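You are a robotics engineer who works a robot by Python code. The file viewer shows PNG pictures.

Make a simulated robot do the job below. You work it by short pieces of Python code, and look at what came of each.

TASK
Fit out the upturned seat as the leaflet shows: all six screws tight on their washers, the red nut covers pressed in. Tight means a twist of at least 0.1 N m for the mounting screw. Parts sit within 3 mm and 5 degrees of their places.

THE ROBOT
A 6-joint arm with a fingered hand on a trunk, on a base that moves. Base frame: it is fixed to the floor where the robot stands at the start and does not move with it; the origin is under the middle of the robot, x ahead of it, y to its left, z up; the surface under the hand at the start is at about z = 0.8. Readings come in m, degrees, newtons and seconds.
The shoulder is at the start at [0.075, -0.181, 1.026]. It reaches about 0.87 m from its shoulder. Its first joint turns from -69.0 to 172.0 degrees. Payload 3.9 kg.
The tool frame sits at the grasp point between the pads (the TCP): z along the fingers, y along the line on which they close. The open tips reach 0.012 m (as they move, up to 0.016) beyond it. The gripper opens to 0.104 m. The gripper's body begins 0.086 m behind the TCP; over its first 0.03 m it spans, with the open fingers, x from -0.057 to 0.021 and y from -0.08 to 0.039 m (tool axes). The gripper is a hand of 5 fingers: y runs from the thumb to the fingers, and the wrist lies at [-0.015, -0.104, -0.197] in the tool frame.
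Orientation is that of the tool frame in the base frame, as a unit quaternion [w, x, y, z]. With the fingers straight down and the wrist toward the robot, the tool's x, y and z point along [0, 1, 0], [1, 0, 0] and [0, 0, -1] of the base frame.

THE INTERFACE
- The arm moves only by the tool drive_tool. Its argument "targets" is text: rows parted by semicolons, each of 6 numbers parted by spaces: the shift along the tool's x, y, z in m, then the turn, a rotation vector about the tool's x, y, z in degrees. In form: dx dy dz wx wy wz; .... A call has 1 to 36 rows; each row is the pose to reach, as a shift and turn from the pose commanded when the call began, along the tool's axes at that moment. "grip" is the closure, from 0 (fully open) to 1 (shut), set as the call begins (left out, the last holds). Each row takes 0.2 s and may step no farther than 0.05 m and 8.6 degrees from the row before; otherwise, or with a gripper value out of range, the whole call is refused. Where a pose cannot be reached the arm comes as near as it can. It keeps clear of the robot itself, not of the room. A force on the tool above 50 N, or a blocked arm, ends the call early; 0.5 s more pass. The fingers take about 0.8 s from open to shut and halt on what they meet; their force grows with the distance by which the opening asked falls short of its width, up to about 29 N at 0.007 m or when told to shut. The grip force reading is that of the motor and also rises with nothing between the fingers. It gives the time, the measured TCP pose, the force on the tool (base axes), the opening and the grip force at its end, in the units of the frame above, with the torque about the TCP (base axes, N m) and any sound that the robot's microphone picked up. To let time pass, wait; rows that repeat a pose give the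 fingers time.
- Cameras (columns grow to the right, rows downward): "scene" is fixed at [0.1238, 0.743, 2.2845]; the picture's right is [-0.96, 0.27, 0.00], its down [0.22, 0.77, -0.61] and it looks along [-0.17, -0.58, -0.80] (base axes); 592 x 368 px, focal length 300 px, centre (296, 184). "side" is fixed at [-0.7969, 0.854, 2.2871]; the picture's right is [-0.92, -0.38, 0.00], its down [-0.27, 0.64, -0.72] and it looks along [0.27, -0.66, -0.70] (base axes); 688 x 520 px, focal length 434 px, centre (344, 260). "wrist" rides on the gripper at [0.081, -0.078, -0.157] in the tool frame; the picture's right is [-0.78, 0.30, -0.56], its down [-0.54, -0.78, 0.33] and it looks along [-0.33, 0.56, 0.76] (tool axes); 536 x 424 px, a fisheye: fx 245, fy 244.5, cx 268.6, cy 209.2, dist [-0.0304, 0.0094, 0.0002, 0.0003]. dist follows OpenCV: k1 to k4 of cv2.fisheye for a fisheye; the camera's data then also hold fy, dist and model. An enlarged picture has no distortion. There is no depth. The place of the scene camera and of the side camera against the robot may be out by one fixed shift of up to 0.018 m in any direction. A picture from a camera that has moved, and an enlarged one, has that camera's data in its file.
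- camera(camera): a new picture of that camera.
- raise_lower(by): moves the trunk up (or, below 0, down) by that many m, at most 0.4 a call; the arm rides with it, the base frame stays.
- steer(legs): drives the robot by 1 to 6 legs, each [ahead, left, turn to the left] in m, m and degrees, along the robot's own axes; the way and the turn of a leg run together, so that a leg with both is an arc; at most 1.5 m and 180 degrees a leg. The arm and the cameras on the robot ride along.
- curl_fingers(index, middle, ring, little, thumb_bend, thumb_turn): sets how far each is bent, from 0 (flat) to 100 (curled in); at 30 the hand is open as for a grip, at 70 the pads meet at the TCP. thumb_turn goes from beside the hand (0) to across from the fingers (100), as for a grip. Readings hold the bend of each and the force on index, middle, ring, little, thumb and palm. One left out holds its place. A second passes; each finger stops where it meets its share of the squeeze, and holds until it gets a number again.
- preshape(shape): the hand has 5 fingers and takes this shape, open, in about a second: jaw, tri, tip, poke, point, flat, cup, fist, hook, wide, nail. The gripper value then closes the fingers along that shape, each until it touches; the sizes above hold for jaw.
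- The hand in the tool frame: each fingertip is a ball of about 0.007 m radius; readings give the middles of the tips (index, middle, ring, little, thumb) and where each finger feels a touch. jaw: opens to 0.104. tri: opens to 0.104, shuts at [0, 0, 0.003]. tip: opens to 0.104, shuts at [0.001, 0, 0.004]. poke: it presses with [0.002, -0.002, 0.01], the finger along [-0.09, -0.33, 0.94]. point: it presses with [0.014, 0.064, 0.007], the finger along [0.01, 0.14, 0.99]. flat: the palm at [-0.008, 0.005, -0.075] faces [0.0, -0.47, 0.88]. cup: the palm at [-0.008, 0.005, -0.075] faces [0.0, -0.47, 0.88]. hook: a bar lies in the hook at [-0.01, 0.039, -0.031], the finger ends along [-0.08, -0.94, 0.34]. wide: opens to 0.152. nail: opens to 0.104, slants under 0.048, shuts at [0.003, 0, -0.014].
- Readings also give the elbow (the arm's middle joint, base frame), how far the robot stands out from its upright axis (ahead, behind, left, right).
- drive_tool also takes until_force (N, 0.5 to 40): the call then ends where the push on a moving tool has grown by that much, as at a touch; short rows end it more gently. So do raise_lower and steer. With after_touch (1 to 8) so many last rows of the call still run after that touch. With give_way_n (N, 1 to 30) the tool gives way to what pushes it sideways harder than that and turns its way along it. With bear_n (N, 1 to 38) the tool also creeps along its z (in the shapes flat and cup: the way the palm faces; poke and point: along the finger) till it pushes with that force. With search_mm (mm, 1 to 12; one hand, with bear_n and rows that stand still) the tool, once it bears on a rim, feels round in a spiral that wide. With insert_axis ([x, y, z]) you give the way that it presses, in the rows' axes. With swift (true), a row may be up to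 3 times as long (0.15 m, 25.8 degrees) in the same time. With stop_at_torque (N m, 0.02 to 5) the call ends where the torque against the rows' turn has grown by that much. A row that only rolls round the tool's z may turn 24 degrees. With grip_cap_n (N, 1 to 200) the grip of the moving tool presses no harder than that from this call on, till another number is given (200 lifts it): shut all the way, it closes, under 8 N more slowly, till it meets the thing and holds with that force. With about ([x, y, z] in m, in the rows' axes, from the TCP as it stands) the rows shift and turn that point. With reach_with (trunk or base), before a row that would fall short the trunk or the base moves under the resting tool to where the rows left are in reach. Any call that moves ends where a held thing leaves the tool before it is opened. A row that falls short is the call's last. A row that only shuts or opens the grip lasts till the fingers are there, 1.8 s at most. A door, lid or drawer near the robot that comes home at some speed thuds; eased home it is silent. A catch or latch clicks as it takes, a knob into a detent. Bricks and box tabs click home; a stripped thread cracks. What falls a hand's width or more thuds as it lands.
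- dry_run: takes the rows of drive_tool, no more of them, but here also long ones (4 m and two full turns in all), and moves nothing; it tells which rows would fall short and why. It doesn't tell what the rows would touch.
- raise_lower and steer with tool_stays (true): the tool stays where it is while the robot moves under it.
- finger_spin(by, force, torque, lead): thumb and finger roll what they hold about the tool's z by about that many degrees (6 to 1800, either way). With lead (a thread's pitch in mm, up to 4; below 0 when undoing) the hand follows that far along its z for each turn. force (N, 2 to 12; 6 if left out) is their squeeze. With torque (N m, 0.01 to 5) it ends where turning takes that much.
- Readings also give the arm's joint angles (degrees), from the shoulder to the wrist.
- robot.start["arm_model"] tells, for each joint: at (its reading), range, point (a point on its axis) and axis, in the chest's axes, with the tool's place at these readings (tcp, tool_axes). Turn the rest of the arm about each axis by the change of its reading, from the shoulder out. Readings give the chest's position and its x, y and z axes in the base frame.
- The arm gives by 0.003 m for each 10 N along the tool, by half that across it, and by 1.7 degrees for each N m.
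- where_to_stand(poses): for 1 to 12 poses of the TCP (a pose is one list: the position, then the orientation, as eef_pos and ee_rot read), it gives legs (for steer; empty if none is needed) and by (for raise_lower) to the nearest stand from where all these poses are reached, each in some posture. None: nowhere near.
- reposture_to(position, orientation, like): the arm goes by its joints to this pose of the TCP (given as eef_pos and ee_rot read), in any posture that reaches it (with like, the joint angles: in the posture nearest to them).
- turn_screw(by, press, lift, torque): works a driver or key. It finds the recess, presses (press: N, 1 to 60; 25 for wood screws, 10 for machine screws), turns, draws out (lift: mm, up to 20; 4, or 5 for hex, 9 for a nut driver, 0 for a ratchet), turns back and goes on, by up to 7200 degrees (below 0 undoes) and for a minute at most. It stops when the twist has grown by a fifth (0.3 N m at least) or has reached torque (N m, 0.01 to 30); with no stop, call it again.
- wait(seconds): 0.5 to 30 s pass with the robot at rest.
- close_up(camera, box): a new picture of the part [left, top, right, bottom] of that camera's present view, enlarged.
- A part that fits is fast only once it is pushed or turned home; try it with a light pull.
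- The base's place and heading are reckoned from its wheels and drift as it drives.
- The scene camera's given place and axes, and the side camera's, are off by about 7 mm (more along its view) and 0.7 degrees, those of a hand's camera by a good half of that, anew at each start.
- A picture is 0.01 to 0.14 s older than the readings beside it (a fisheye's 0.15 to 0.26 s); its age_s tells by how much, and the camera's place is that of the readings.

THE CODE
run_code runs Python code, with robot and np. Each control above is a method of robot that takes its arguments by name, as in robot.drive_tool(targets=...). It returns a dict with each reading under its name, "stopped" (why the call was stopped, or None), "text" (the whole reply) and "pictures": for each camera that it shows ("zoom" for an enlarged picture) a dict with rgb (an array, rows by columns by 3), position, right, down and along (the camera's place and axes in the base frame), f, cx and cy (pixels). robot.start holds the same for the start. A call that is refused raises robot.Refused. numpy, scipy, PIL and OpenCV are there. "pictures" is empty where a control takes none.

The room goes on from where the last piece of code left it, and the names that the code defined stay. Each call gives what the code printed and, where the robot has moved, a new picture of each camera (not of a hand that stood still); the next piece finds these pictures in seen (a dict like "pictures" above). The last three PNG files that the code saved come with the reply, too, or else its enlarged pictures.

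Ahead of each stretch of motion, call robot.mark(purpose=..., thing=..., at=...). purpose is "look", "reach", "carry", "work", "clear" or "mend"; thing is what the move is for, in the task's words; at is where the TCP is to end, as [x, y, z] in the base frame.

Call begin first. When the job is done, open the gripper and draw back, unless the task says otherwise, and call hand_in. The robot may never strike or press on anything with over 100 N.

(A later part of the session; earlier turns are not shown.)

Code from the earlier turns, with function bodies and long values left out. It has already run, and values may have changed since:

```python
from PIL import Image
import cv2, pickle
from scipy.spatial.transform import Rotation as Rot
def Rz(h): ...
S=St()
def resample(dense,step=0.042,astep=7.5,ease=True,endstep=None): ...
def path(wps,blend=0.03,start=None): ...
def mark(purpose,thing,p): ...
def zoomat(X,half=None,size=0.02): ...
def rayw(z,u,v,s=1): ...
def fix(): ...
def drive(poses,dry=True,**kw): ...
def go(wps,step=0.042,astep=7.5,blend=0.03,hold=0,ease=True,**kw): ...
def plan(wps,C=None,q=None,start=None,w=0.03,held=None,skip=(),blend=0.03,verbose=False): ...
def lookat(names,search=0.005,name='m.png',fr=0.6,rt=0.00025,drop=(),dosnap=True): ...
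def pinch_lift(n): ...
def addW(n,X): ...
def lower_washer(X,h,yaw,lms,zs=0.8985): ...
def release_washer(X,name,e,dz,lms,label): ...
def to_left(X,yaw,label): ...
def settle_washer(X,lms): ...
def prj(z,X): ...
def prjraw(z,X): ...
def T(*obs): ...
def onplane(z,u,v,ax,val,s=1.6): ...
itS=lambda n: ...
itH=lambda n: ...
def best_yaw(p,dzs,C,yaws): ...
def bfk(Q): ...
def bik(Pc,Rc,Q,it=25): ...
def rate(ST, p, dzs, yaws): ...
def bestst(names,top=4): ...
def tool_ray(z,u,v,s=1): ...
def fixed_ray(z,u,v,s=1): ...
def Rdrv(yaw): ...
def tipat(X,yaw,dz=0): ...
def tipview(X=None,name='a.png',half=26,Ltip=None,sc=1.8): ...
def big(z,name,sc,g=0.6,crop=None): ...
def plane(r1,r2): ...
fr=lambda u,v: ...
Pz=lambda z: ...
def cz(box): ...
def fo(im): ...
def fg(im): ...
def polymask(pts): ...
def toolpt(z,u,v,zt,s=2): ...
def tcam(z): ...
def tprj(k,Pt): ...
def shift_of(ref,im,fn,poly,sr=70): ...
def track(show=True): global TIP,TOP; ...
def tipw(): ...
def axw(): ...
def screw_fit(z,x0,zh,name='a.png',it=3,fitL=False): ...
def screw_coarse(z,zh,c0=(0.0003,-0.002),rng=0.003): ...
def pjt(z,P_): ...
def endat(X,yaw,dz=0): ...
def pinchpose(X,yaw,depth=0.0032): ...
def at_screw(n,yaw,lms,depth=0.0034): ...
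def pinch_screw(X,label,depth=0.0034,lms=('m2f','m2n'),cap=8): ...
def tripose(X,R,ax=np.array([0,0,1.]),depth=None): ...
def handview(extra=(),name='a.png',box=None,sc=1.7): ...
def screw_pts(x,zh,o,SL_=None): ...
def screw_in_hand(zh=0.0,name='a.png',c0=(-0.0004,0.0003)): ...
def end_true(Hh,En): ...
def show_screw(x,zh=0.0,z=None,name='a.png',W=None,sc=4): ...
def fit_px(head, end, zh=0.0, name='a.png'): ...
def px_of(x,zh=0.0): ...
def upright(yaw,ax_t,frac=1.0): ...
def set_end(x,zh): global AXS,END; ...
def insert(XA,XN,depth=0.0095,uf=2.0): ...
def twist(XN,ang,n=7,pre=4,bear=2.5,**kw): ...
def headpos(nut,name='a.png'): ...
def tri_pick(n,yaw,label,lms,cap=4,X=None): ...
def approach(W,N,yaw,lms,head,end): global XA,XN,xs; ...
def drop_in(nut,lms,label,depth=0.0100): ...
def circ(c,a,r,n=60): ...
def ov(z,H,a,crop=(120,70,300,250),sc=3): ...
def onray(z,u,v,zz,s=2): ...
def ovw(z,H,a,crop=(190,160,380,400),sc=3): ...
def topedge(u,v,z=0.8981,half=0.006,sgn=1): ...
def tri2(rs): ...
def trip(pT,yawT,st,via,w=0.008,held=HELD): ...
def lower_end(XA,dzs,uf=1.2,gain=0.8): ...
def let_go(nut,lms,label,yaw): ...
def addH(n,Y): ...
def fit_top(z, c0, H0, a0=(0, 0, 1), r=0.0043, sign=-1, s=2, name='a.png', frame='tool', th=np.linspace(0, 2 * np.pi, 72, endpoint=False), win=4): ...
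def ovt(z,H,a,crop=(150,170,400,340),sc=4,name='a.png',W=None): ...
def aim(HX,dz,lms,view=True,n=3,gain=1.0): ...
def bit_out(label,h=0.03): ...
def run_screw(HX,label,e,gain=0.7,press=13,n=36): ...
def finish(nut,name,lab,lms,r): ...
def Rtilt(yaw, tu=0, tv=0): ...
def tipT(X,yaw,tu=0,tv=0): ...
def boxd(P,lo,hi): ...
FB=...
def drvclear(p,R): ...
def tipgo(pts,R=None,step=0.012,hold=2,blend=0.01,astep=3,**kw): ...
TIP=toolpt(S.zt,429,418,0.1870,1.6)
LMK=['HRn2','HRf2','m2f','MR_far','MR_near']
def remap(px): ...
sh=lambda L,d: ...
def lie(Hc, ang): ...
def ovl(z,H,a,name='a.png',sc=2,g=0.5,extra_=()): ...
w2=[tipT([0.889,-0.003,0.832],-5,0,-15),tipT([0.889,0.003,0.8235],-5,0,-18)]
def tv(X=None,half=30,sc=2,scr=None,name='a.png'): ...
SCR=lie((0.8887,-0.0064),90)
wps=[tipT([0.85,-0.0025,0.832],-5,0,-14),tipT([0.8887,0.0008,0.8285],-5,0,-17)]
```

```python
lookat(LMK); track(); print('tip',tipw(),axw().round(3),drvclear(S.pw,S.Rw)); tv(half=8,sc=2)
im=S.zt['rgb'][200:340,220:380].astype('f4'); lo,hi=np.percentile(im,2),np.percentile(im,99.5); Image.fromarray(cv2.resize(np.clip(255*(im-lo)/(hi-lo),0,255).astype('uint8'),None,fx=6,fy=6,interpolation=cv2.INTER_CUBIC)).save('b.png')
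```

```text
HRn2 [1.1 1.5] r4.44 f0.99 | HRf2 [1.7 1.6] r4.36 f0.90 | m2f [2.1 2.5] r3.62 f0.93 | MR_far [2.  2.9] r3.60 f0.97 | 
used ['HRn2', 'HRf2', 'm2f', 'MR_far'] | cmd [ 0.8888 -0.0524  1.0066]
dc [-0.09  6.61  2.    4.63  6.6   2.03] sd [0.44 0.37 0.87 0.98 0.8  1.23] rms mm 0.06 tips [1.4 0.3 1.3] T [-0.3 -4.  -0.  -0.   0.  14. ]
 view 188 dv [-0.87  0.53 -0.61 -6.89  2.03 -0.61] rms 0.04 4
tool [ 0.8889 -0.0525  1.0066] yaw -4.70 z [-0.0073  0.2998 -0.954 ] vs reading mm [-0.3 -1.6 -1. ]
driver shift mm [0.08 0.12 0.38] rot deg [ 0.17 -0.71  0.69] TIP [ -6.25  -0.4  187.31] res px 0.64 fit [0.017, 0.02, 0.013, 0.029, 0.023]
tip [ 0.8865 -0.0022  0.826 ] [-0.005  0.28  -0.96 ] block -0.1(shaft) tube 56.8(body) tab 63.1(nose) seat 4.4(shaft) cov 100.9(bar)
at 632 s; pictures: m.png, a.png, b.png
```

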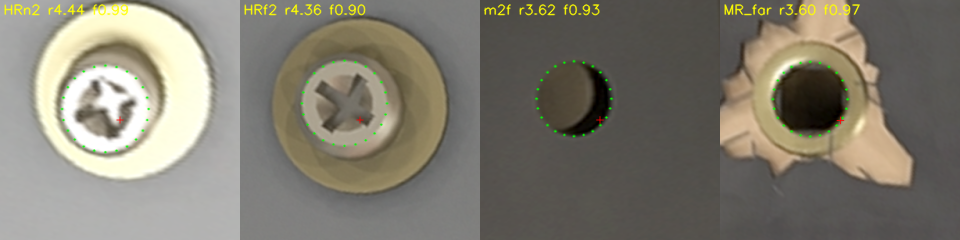

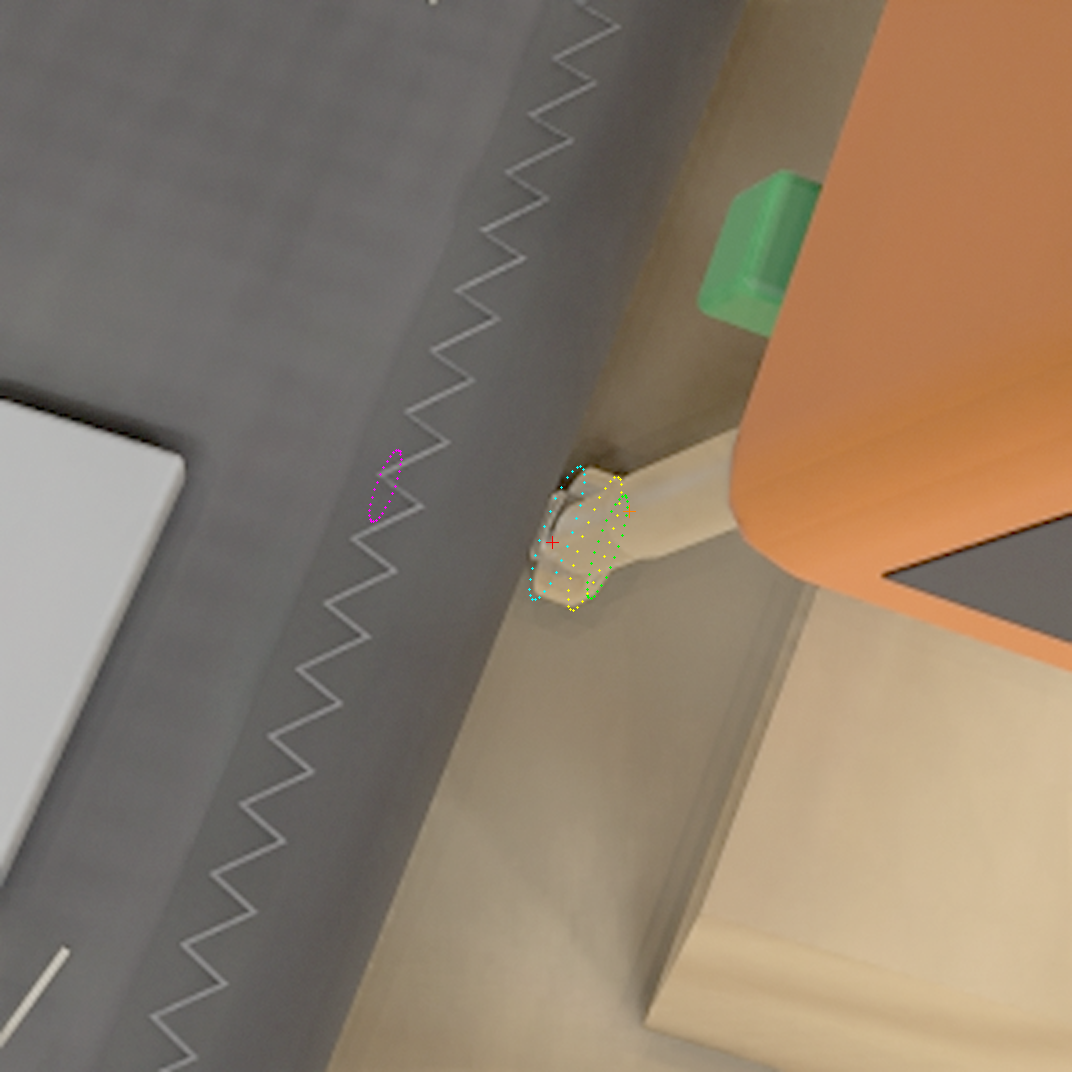

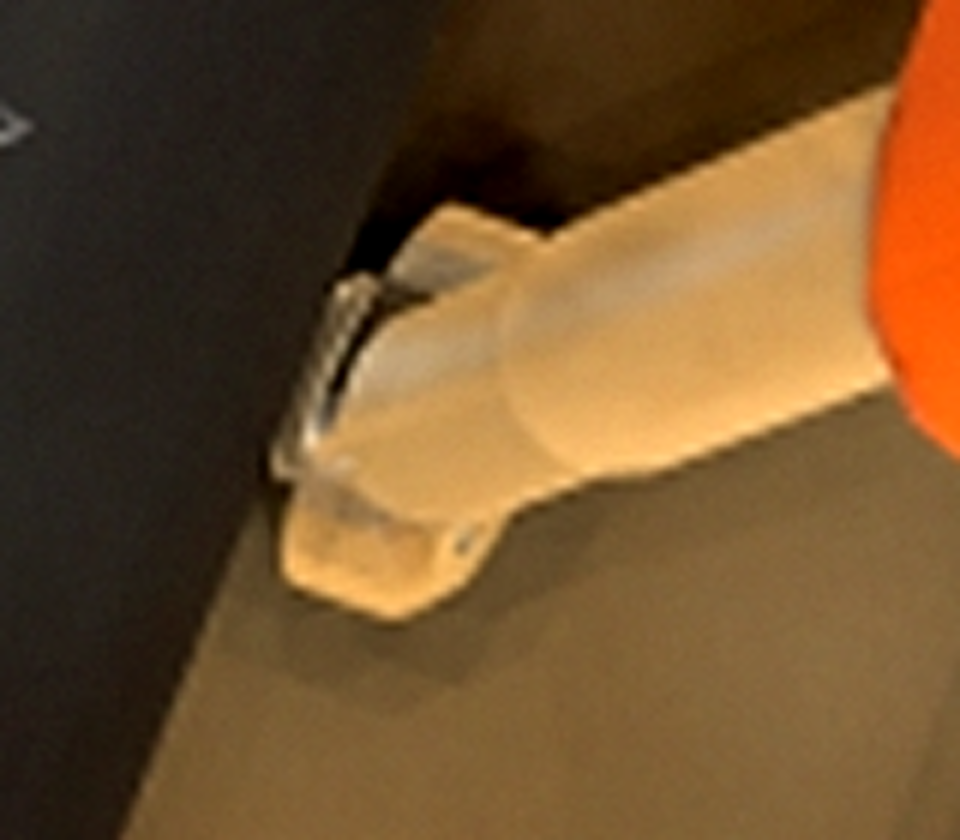

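```python
t0=tipw(); R0=S.Rw.copy()
pts=[t0+[0.0008,0.0012,0.0006],t0+[0.0018,0.003,0.0004],t0+[0.0022,0.004,-0.0004],t0+[0.0022,0.004,-0.0004],t0+[0.0022,0.004,-0.0004]]
r=drive([(p-R0@TIP,R0) for p in pts],dry=False,until_force=2)
def see(half=8,X=None,scr=None):
    lookat(LMK); track(); print('tip',tipw(),axw().round(3),drvclear(S.pw,S.Rw)); tv(X,half=half,sc=2,scr=scr)
    c=prj(S.zt,tipw() if X is None else np.array(X)).astype(int); im=S.zt['rgb'][max(c[1]-85,0):c[1]+85,max(c[0]-80,0):c[0]+110].astype('f4'); lo,hi=np.percentile(im,2),np.percentile(im,99.5)
    Image.fromarray(cv2.resize(np.clip(255*(im-lo)/(hi-lo),0,255).astype('uint8'),None,fx=5,fy=5,interpolation=cv2.INTER_CUBIC)).save('b.png')
see()
```

```text
t 633.0 stopped: None | tcp [ 0.89   -0.048   1.0072] yaw -4.7 z [-0.005  0.305 -0.952] F [-0.8, -0.3, -3.3] T [-0.02, -0.03, -0.02] w 0.0294 gf 29.5 ff [13.0, 14.4, 0.0, 0.0, 27.5, 0.1] q [ 48.  30.   0.  53.  30. -66.  14.] 
   > mean force: [0.41, 0.08, -3.07]
   > touch: [[0.0078, 0.0178, 0.0037], [-0.0098, 0.0199, 0.005], -, -, [-0.0032, -0.023, 0.0037]]
HRn2 [-0.3 -0.4] r4.37 f0.97 | HRf2 [-0.7 -0.5] r4.33 f0.88 | m2f [-0.5 -0.4] r3.64 f0.86 | MR_far [-0.7 -0.8] r3.56 f0.97 | 
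used ['HRn2', 'HRf2', 'm2f', 'MR_far'] | cmd [ 0.8911 -0.0485  1.0062]
dc [-0.09  6.61  1.99  4.64  6.58  2.01] sd [0.44 0.37 0.87 0.98 0.8  1.22] rms mm 0.06 tips [1.4 0.3 1.3] T [-0.2 -4.  -0.  -0.   0.  14. ]
 view 189 dv [ 0.46 -0.07  0.41  1.43 -0.14 -0.05] rms 0.03 4
tool [ 0.8923 -0.0481  1.0075] yaw -4.71 z [-0.0046  0.306  -0.952 ] vs reading mm [ 2.3 -0.1  0.3]
driver shift mm [0.13 0.1  0.31] rot deg [ 0.15 -0.9   0.62] TIP [ -6.8   -0.33 187.22] res px 1.02 fit [0.019, 0.017, 0.016, 0.029, 0.022]
tip [0.8905 0.0027 0.8272] [-0.002  0.283 -0.959] block 4.8(shaft) tube 59.7(body) tab 66.5(nose) seat -0.6(shaft) cov 105.5(bar)
at 633 s; pictures: scene, wrist, side, m.png, a.png, b.png
```

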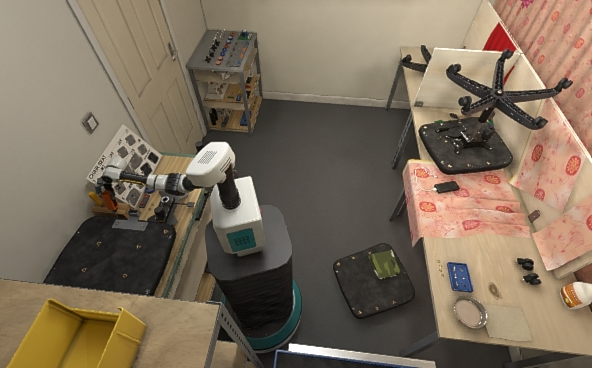

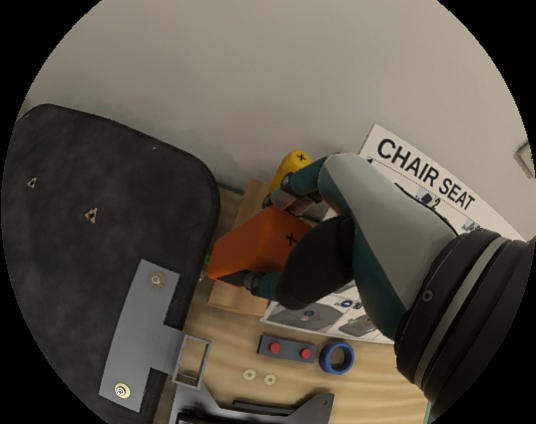

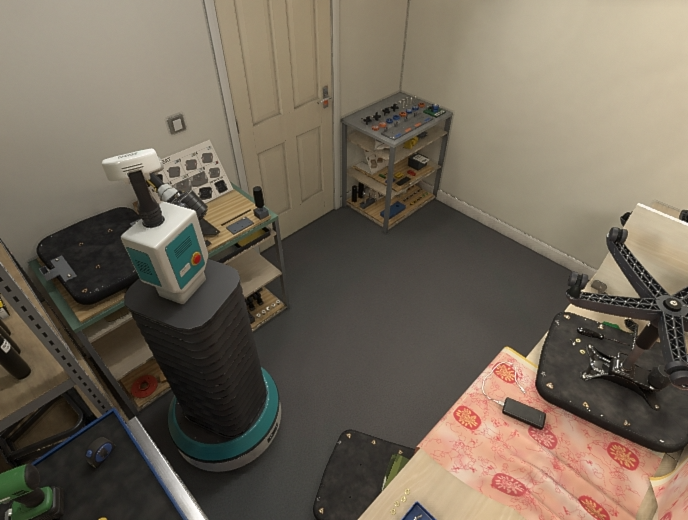

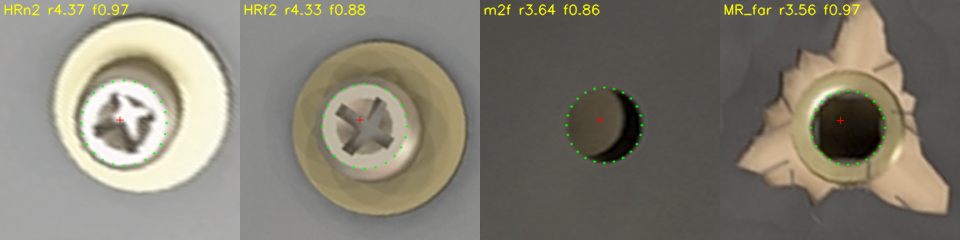

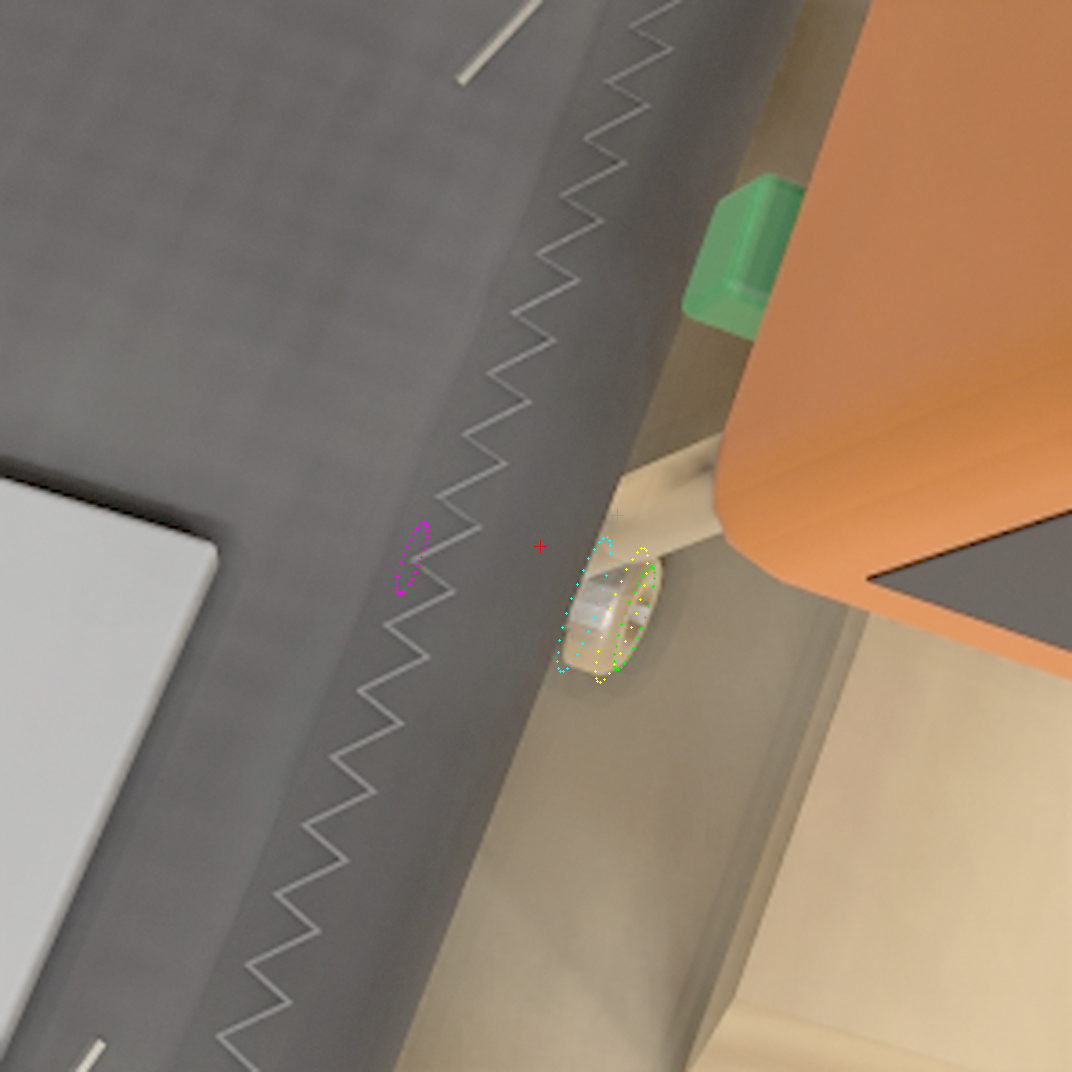

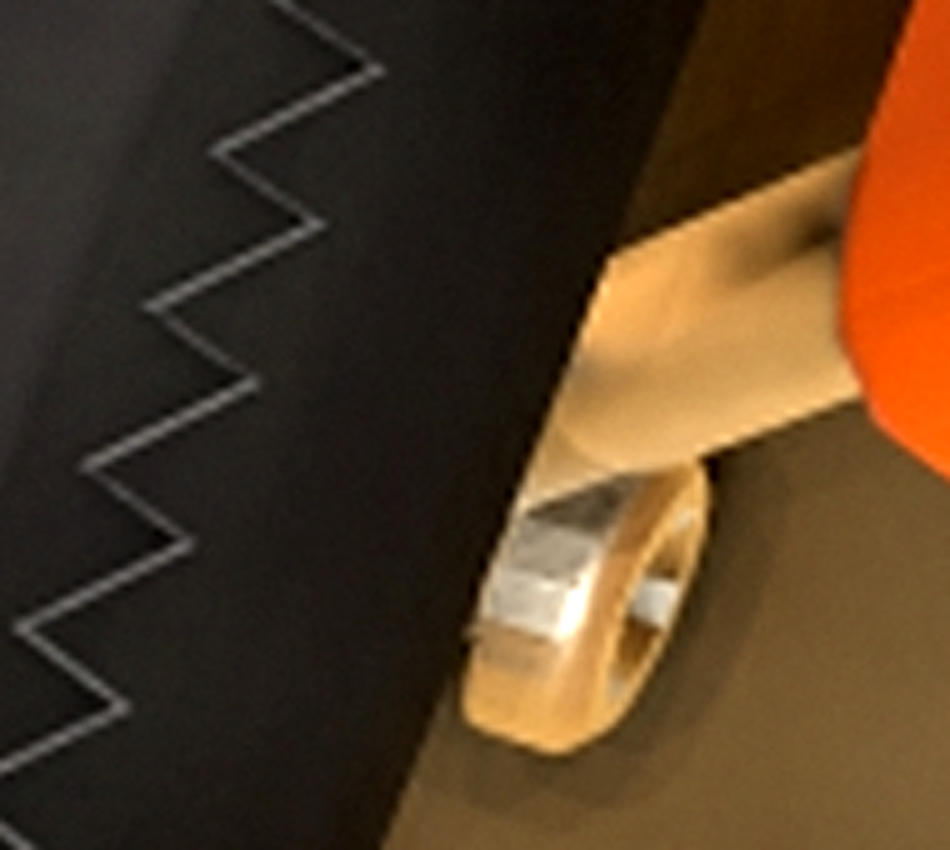

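```python
SCR=lie((0.8892,-0.0066),90)
t0=tipw(); R0=S.Rw.copy()
pts=[t0+[-0.0005,0,-0.0012],t0+[-0.001,0,-0.0024],t0+[-0.001,0,-0.0033],t0+[-0.001,0,-0.0033],t0+[-0.001,0,-0.0033]]
r=drive([(p-R0@TIP,R0) for p in pts],dry=False,until_force=1.5); see()
```

```text
t 634.3 stopped: None | tcp [ 0.8901 -0.047   1.0048] yaw -4.7 z [-0.005  0.305 -0.952] F [0.0, -0.2, -3.2] T [-0.01, 0.03, 0.0] w 0.0294 gf 28.8 ff [13.3, 14.3, 0.0, 0.1, 27.8, 0.1] q [ 47.  30.   0.  53.  30. -66.  14.] 
   > mean force: [-0.07, -0.12, -3.04]
   > touch: [[0.0079, 0.0185, 0.0042], [-0.0092, 0.0194, 0.0052], -, -, [-0.002, -0.0227, 0.003]]
HRn2 [-1.1 -0.2] r4.38 f0.97 | HRf2 [-1.2 -0.3] r4.33 f0.89 | m2f [-1.3 -0.5] r3.64 f0.90 | MR_far [-1.3 -0.5] r3.56 f1.00 | 
used ['HRn2', 'HRf2', 'm2f', 'MR_far'] | cmd [ 0.8913 -0.0481  1.0042]
dc [-0.09  6.61  1.98  4.68  6.54  1.97] sd [0.44 0.37 0.87 0.97 0.8  1.21] rms mm 0.06 tips [1.4 0.3 1.3] T [-0.2 -4.  -0.   0.   0.  14. ]
 view 190 dv [ 0.89 -0.21  0.12  1.54 -0.73  0.14] rms 0.03 4
tool [ 0.8914 -0.0488  1.0037] yaw -4.71 z [-0.0047  0.3059 -0.9521] vs reading mm [ 1.3 -1.7 -1.1]
driver shift mm [0.44 0.12 0.2 ] rot deg [ 0.14 -0.88  1.19] TIP [ -6.43  -0.34 187.12] res px 1.39 fit [0.021, 0.02, 0.022, 0.034, 0.022]
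tip [0.8897 0.0024 0.8236] [-0.002  0.283 -0.959] block 3.5(shaft) tube 57.9(body) tab 64.9(nose) seat 0.9(shaft) cov 102.3(bar)
at 634 s; pictures: scene, wrist, side, m.png, a.png, b.png
```

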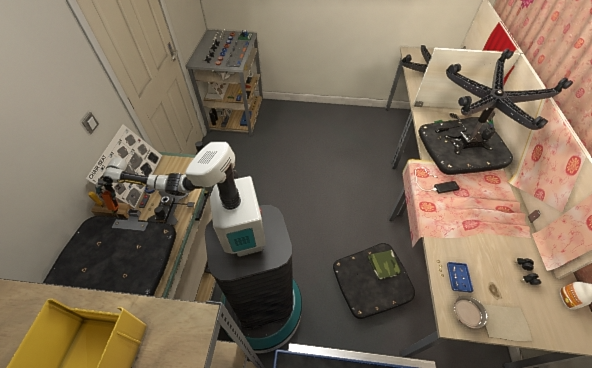

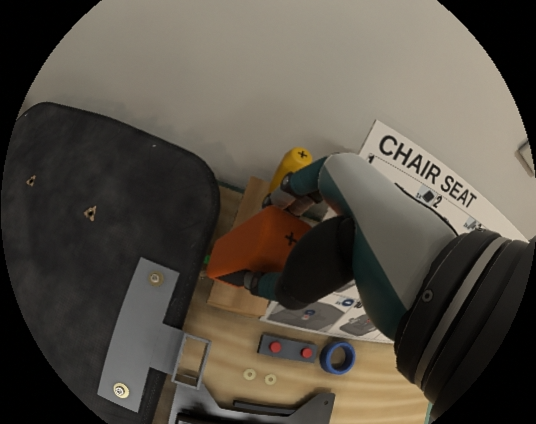

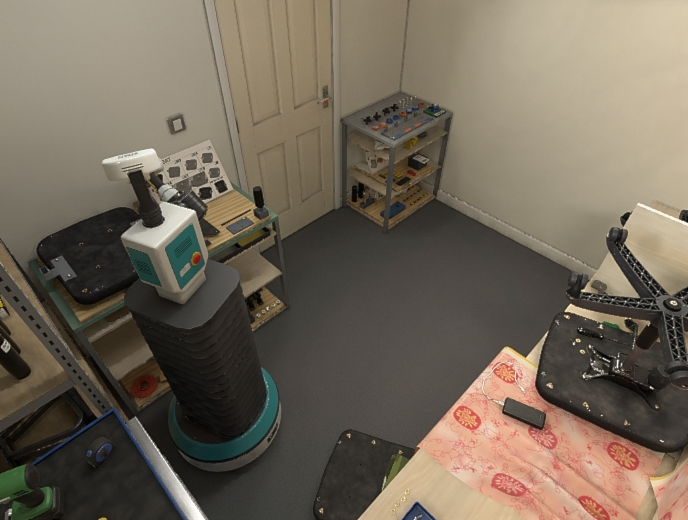

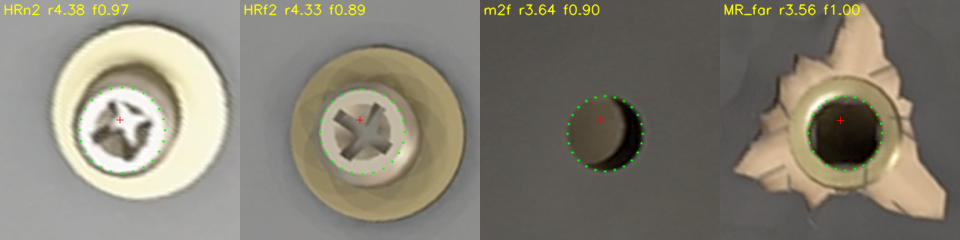

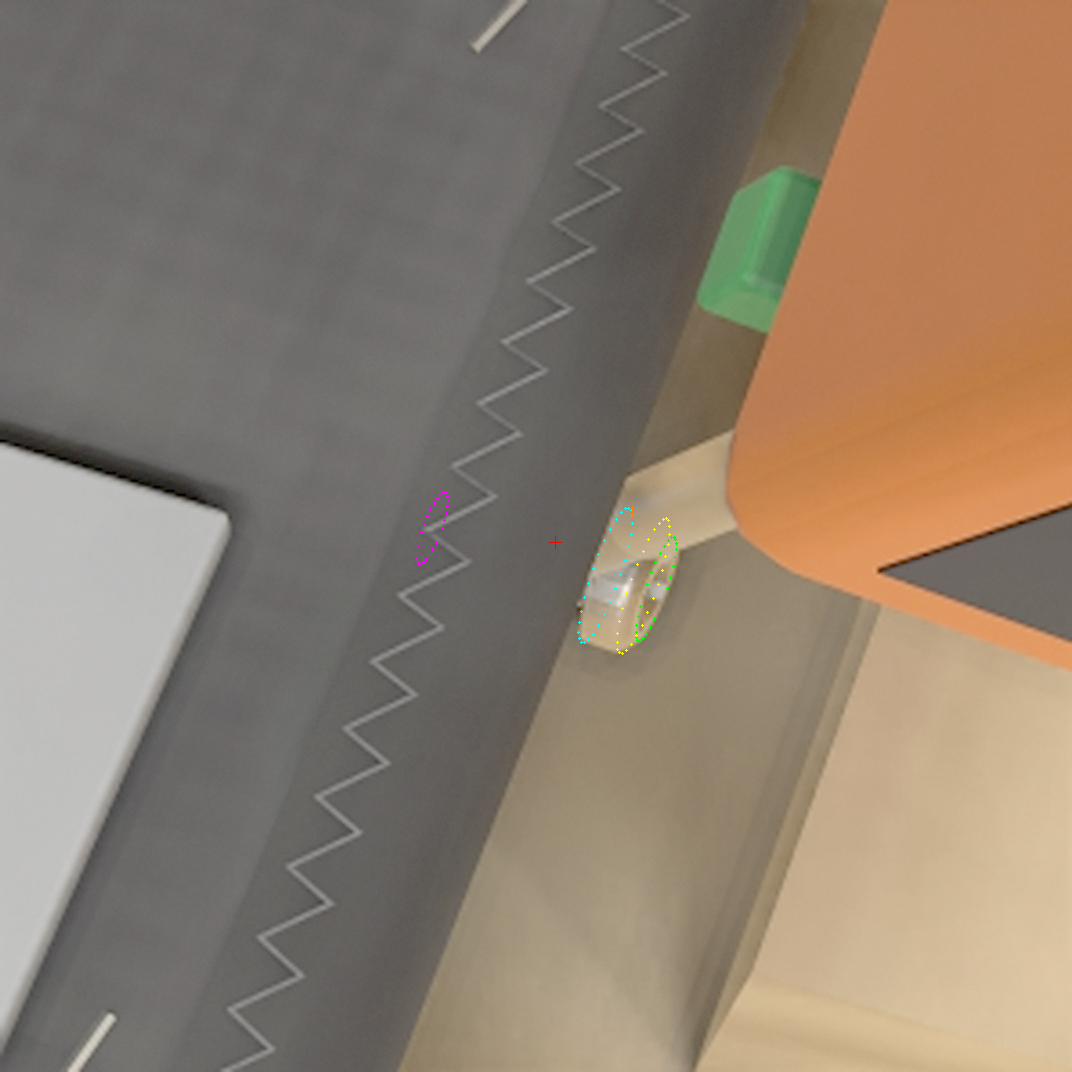

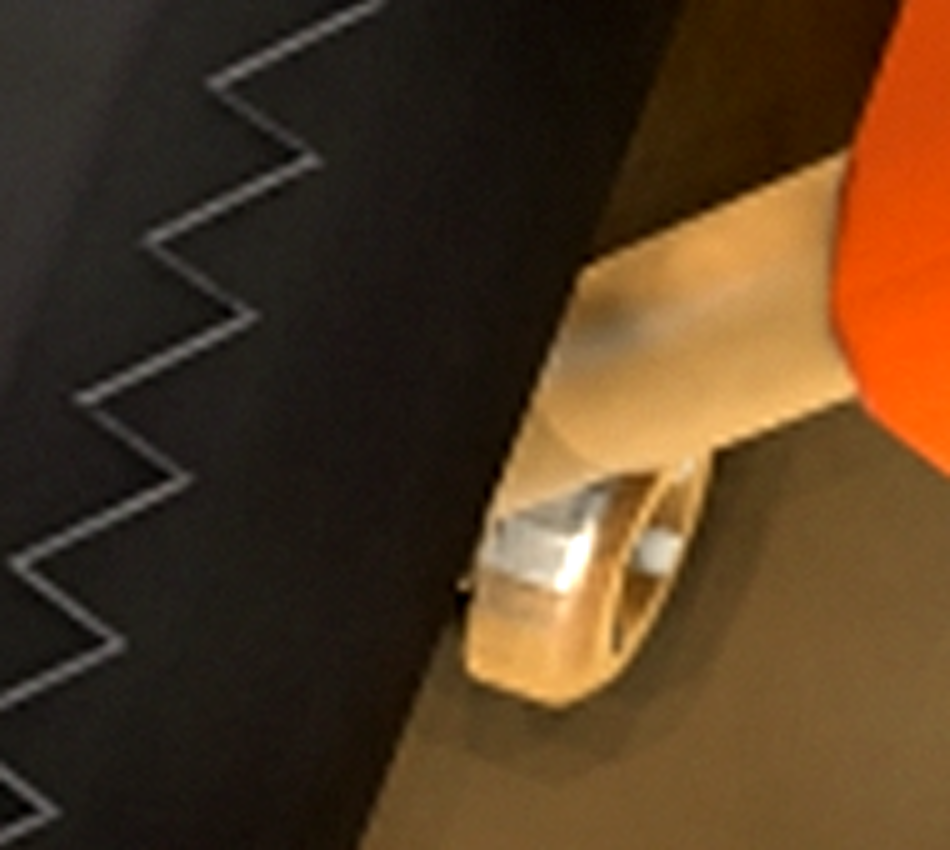

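```python
def Rlean(dtu=0,dtv=0,dyaw=0,R=None): return Rot.from_rotvec(np.radians([-dtv,dtu,0])).as_matrix()@Rz(dyaw)@(S.Rw if R is None else R)
t0=tipw(); R0=S.Rw.copy(); ps=[]
for s,dz in [(0.001,-0.0005),(0.0022,-0.0008),(0.0034,-0.0008),(0.0046,-0.0008),(0.0058,-0.0008),(0.007,-0.0008),(0.008,-0.0008),(0.008,-0.0008),(0.008,-0.0008)]:
    R=Rlean(0,np.degrees(s/0.062)*0.8,0,R0); ps.append((t0+[-0.0002,-s,dz]-R@TIP,R))
print(drvclear(*ps[-1]))
r=drive(ps,dry=False,until_force=2); see()
```

```text
block 2.4(shaft) tube 58.2(body) tab 64.9(nose) seat 5.8(shaft) cov 106.5(bar)
t 636.2 stopped: None | tcp [ 0.8894 -0.0382  1.0084] yaw -4.9 z [-0.01   0.206 -0.978] F [-0.3, 0.3, -3.7] T [-0.01, 0.0, -0.01] w 0.0294 gf 28.6 ff [13.6, 14.3, 0.1, 0.1, 27.8, 0.1] q [ 48.  27.   0.  55.  22. -68.  15.] 
   > mean force: [-0.39, 0.2, -3.25]
   > touch: [[0.0077, 0.0192, 0.0035], [-0.0089, 0.02, 0.0045], -, -, [-0.0016, -0.0232, 0.0031]]
HRn2 [-0.1  1.4] r4.42 f0.94 | HRf2 [-0.6  1. ] r4.33 f0.85 | m2f [-0.5  2. ] r3.61 f0.69 | MR_far [-0.6  0.7] r3.56 f1.00 | 
used ['HRn2', 'HRf2', 'm2f', 'MR_far'] | cmd [ 0.8912 -0.0379  1.0072]
dc [-0.1   6.61  1.96  4.72  6.51  1.89] sd [0.44 0.37 0.87 0.97 0.8  1.21] rms mm 0.06 tips [1.4 0.3 1.3] T [-0.2 -4.  -0.  -0.   0.  14. ]
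 view 191 dv [ 0.56 -1.09  0.88 -0.26  0.3   1.15] rms 0.06 4
tool [ 0.8916 -0.0376  1.0073] yaw -4.94 z [-0.0092  0.2098 -0.9777] vs reading mm [ 2.2  0.7 -1.2]
driver shift mm [0.51 0.12 0.15] rot deg [ 0.17 -0.25  1.38] TIP [ -4.32  -0.43 187.13] res px 1.29 fit [0.016, 0.023, 0.017, 0.042, 0.013]
tip [ 0.8891 -0.0025  0.8235] [-0.006  0.197 -0.98 ] block 4.6(shaft) tube 58.3(body) tab 65.0(nose) seat 3.1(shaft) cov 107.5(bar)
at 636 s; pictures: scene, wrist, side, m.png, a.png, b.png
```

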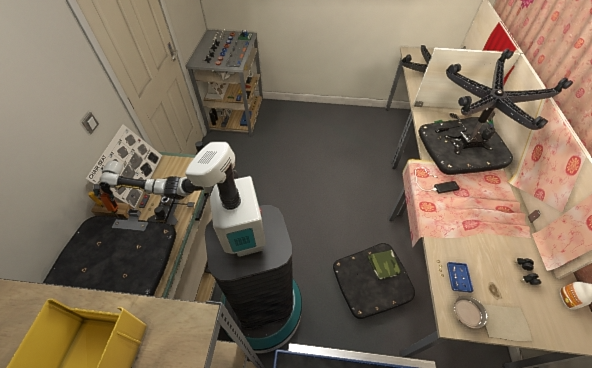

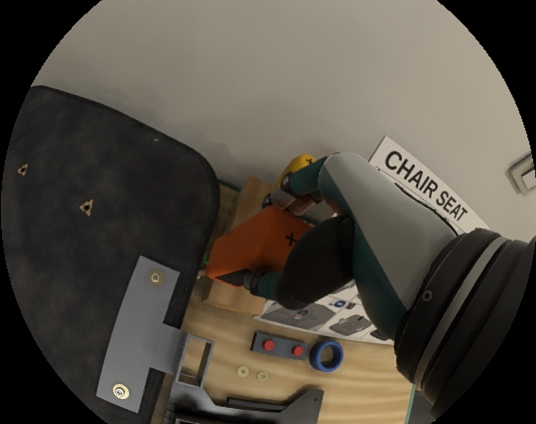

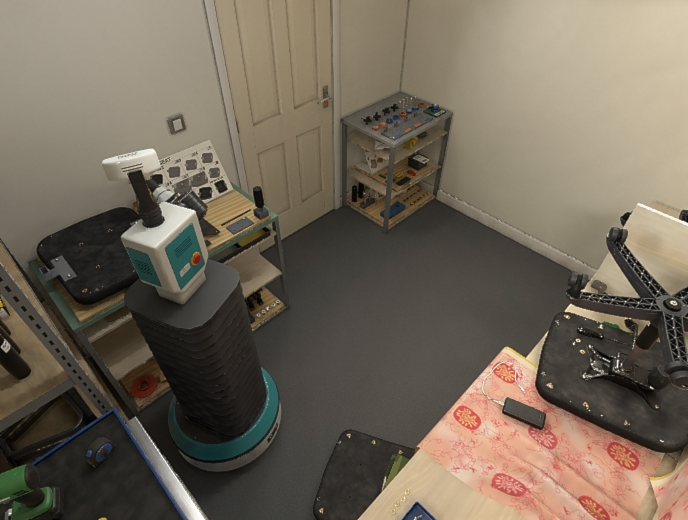

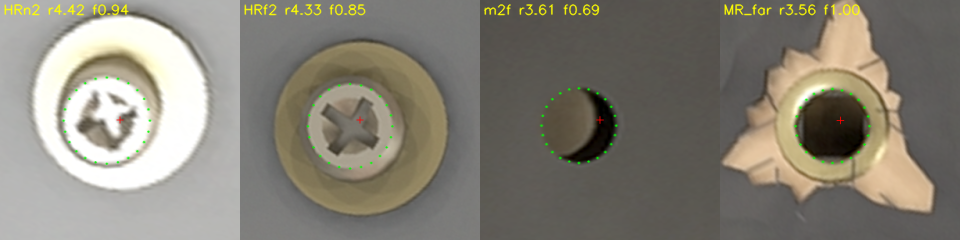

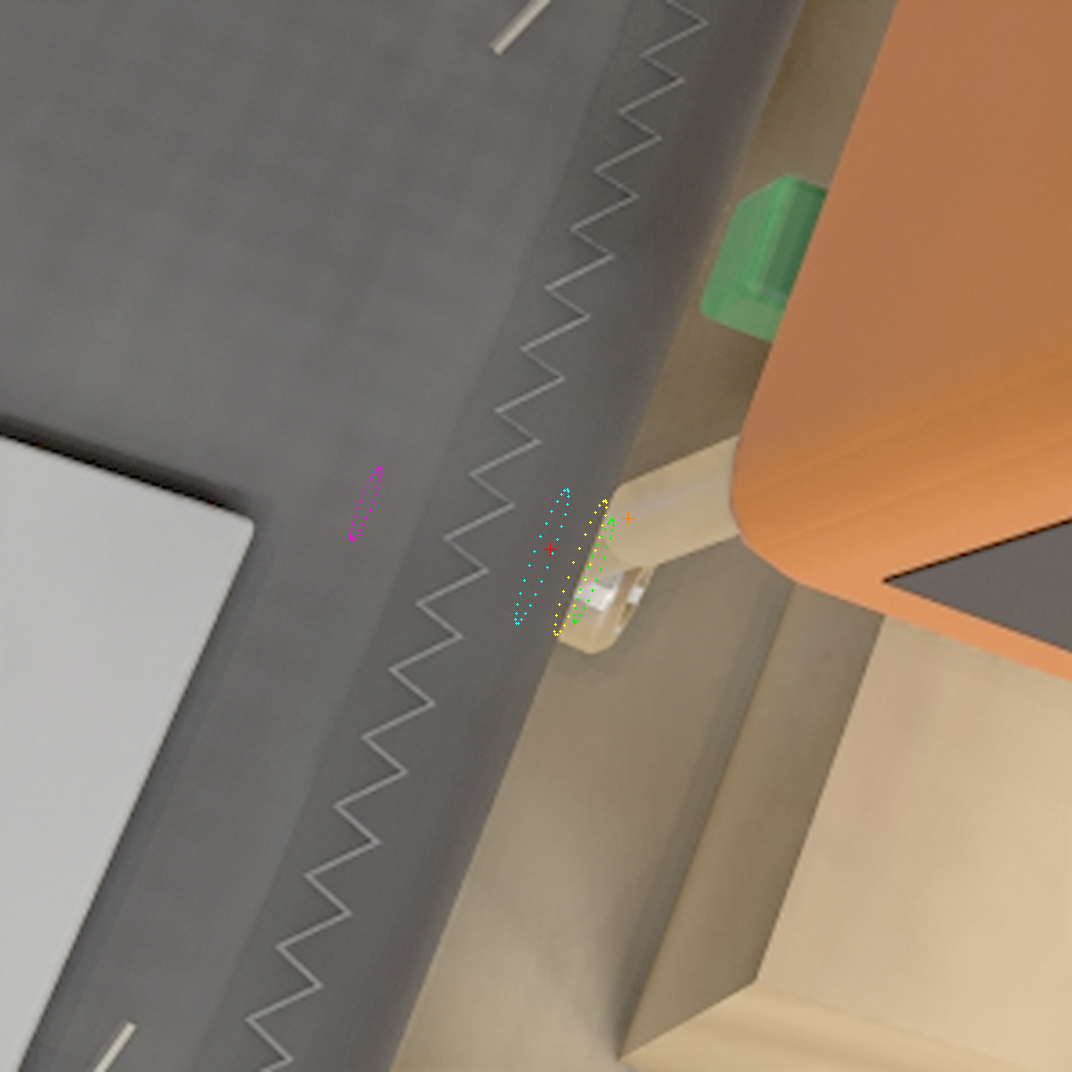

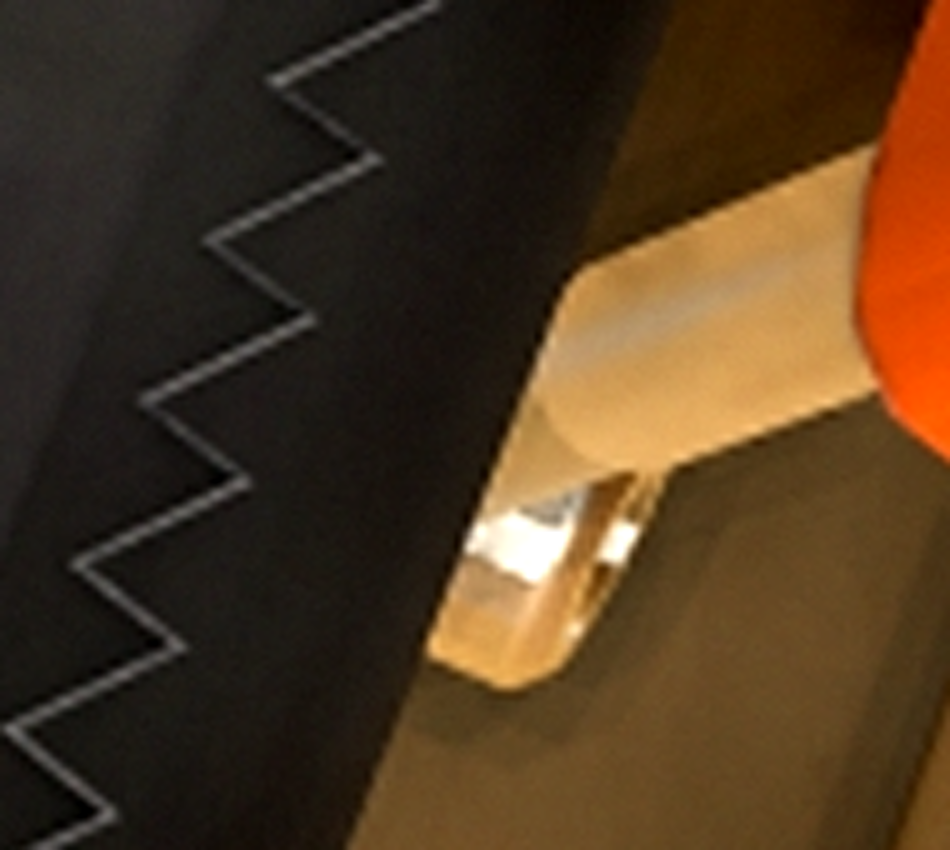

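```python
t0=tipw(); R0=S.Rw.copy(); ps=[]
for s in [0.001,0.0022,0.0034,0.0046,0.0058,0.007,0.0082,0.0094,0.0106,0.0112,0.0112,0.0112]:
    R=Rlean(0,np.degrees(s/0.062)*0.75,0,R0); ps.append((t0+[-0.0002*s/0.011,-s,-0.0005]-R@TIP,R))
print(drvclear(*ps[-1]))
r=drive(ps,dry=False,until_force=2); SCR=lie((0.8888,-0.0195),90); see()
```

```text
block 1.9(shaft) tube 59.3(body) tab 65.1(nose) seat 10.1(shaft) cov 105.1(shaft)
t 639.0 stopped: None | tcp [ 0.8885 -0.0226  1.0113] yaw -5.0 z [-0.011  0.07  -0.998] F [0.5, -0.1, -2.9] T [0.04, -0.03, 0.0] w 0.0291 gf 29.3 ff [13.4, 14.4, 0.0, 0.0, 27.7, 0.0] q [ 49.  23.   0.  56.  10. -70.  15.] 
   > mean force: [0.18, -0.44, -3.6]
   > touch: [[0.007, 0.0175, 0.004], [-0.0091, 0.0201, 0.0055], -, -, [-0.0018, -0.0229, 0.0025]]
HRn2 [-0.4 -0.8] r4.39 f1.00 | HRf2 [-0.2 -1.2] r4.35 f0.89 | m2f [-0.5 -1.2] r3.63 f0.64 | MR_far [ 0.1 -0.9] r3.57 f1.00 | 
used ['HRn2', 'HRf2', 'm2f', 'MR_far'] | cmd [ 0.8914 -0.0236  1.0099]
dc [-0.08  6.61  1.91  4.75  6.5   1.83] sd [0.44 0.37 0.86 0.97 0.8  1.21] rms mm 0.06 tips [1.4 0.3 1.3] T [-0.2 -4.  -0.  -0.   0.  14.1]
 view 192 dv [ 0.55  1.01 -0.47 -0.19  1.38  1.25] rms 0.05 4
tool [ 0.8905 -0.0231  1.0098] yaw -5.02 z [-0.008   0.0739 -0.9972] vs reading mm [ 2.1 -0.6 -1.5]
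driver shift mm [0.34 0.07 0.05] rot deg [0.23 0.19 1.06] TIP [ -3.05  -0.63 187.06] res px 2.05 fit [0.01, 0.02, 0.015, 0.019, 0.014]
tip [ 0.8881 -0.0122  0.823 ] [-0.005  0.069 -0.998] block 3.0(shaft) tube 58.5(body) tab 64.2(nose) seat 8.9(shaft) cov 105.9(shaft)
at 639 s; pictures: scene, wrist, side, m.png, a.png, b.png
```

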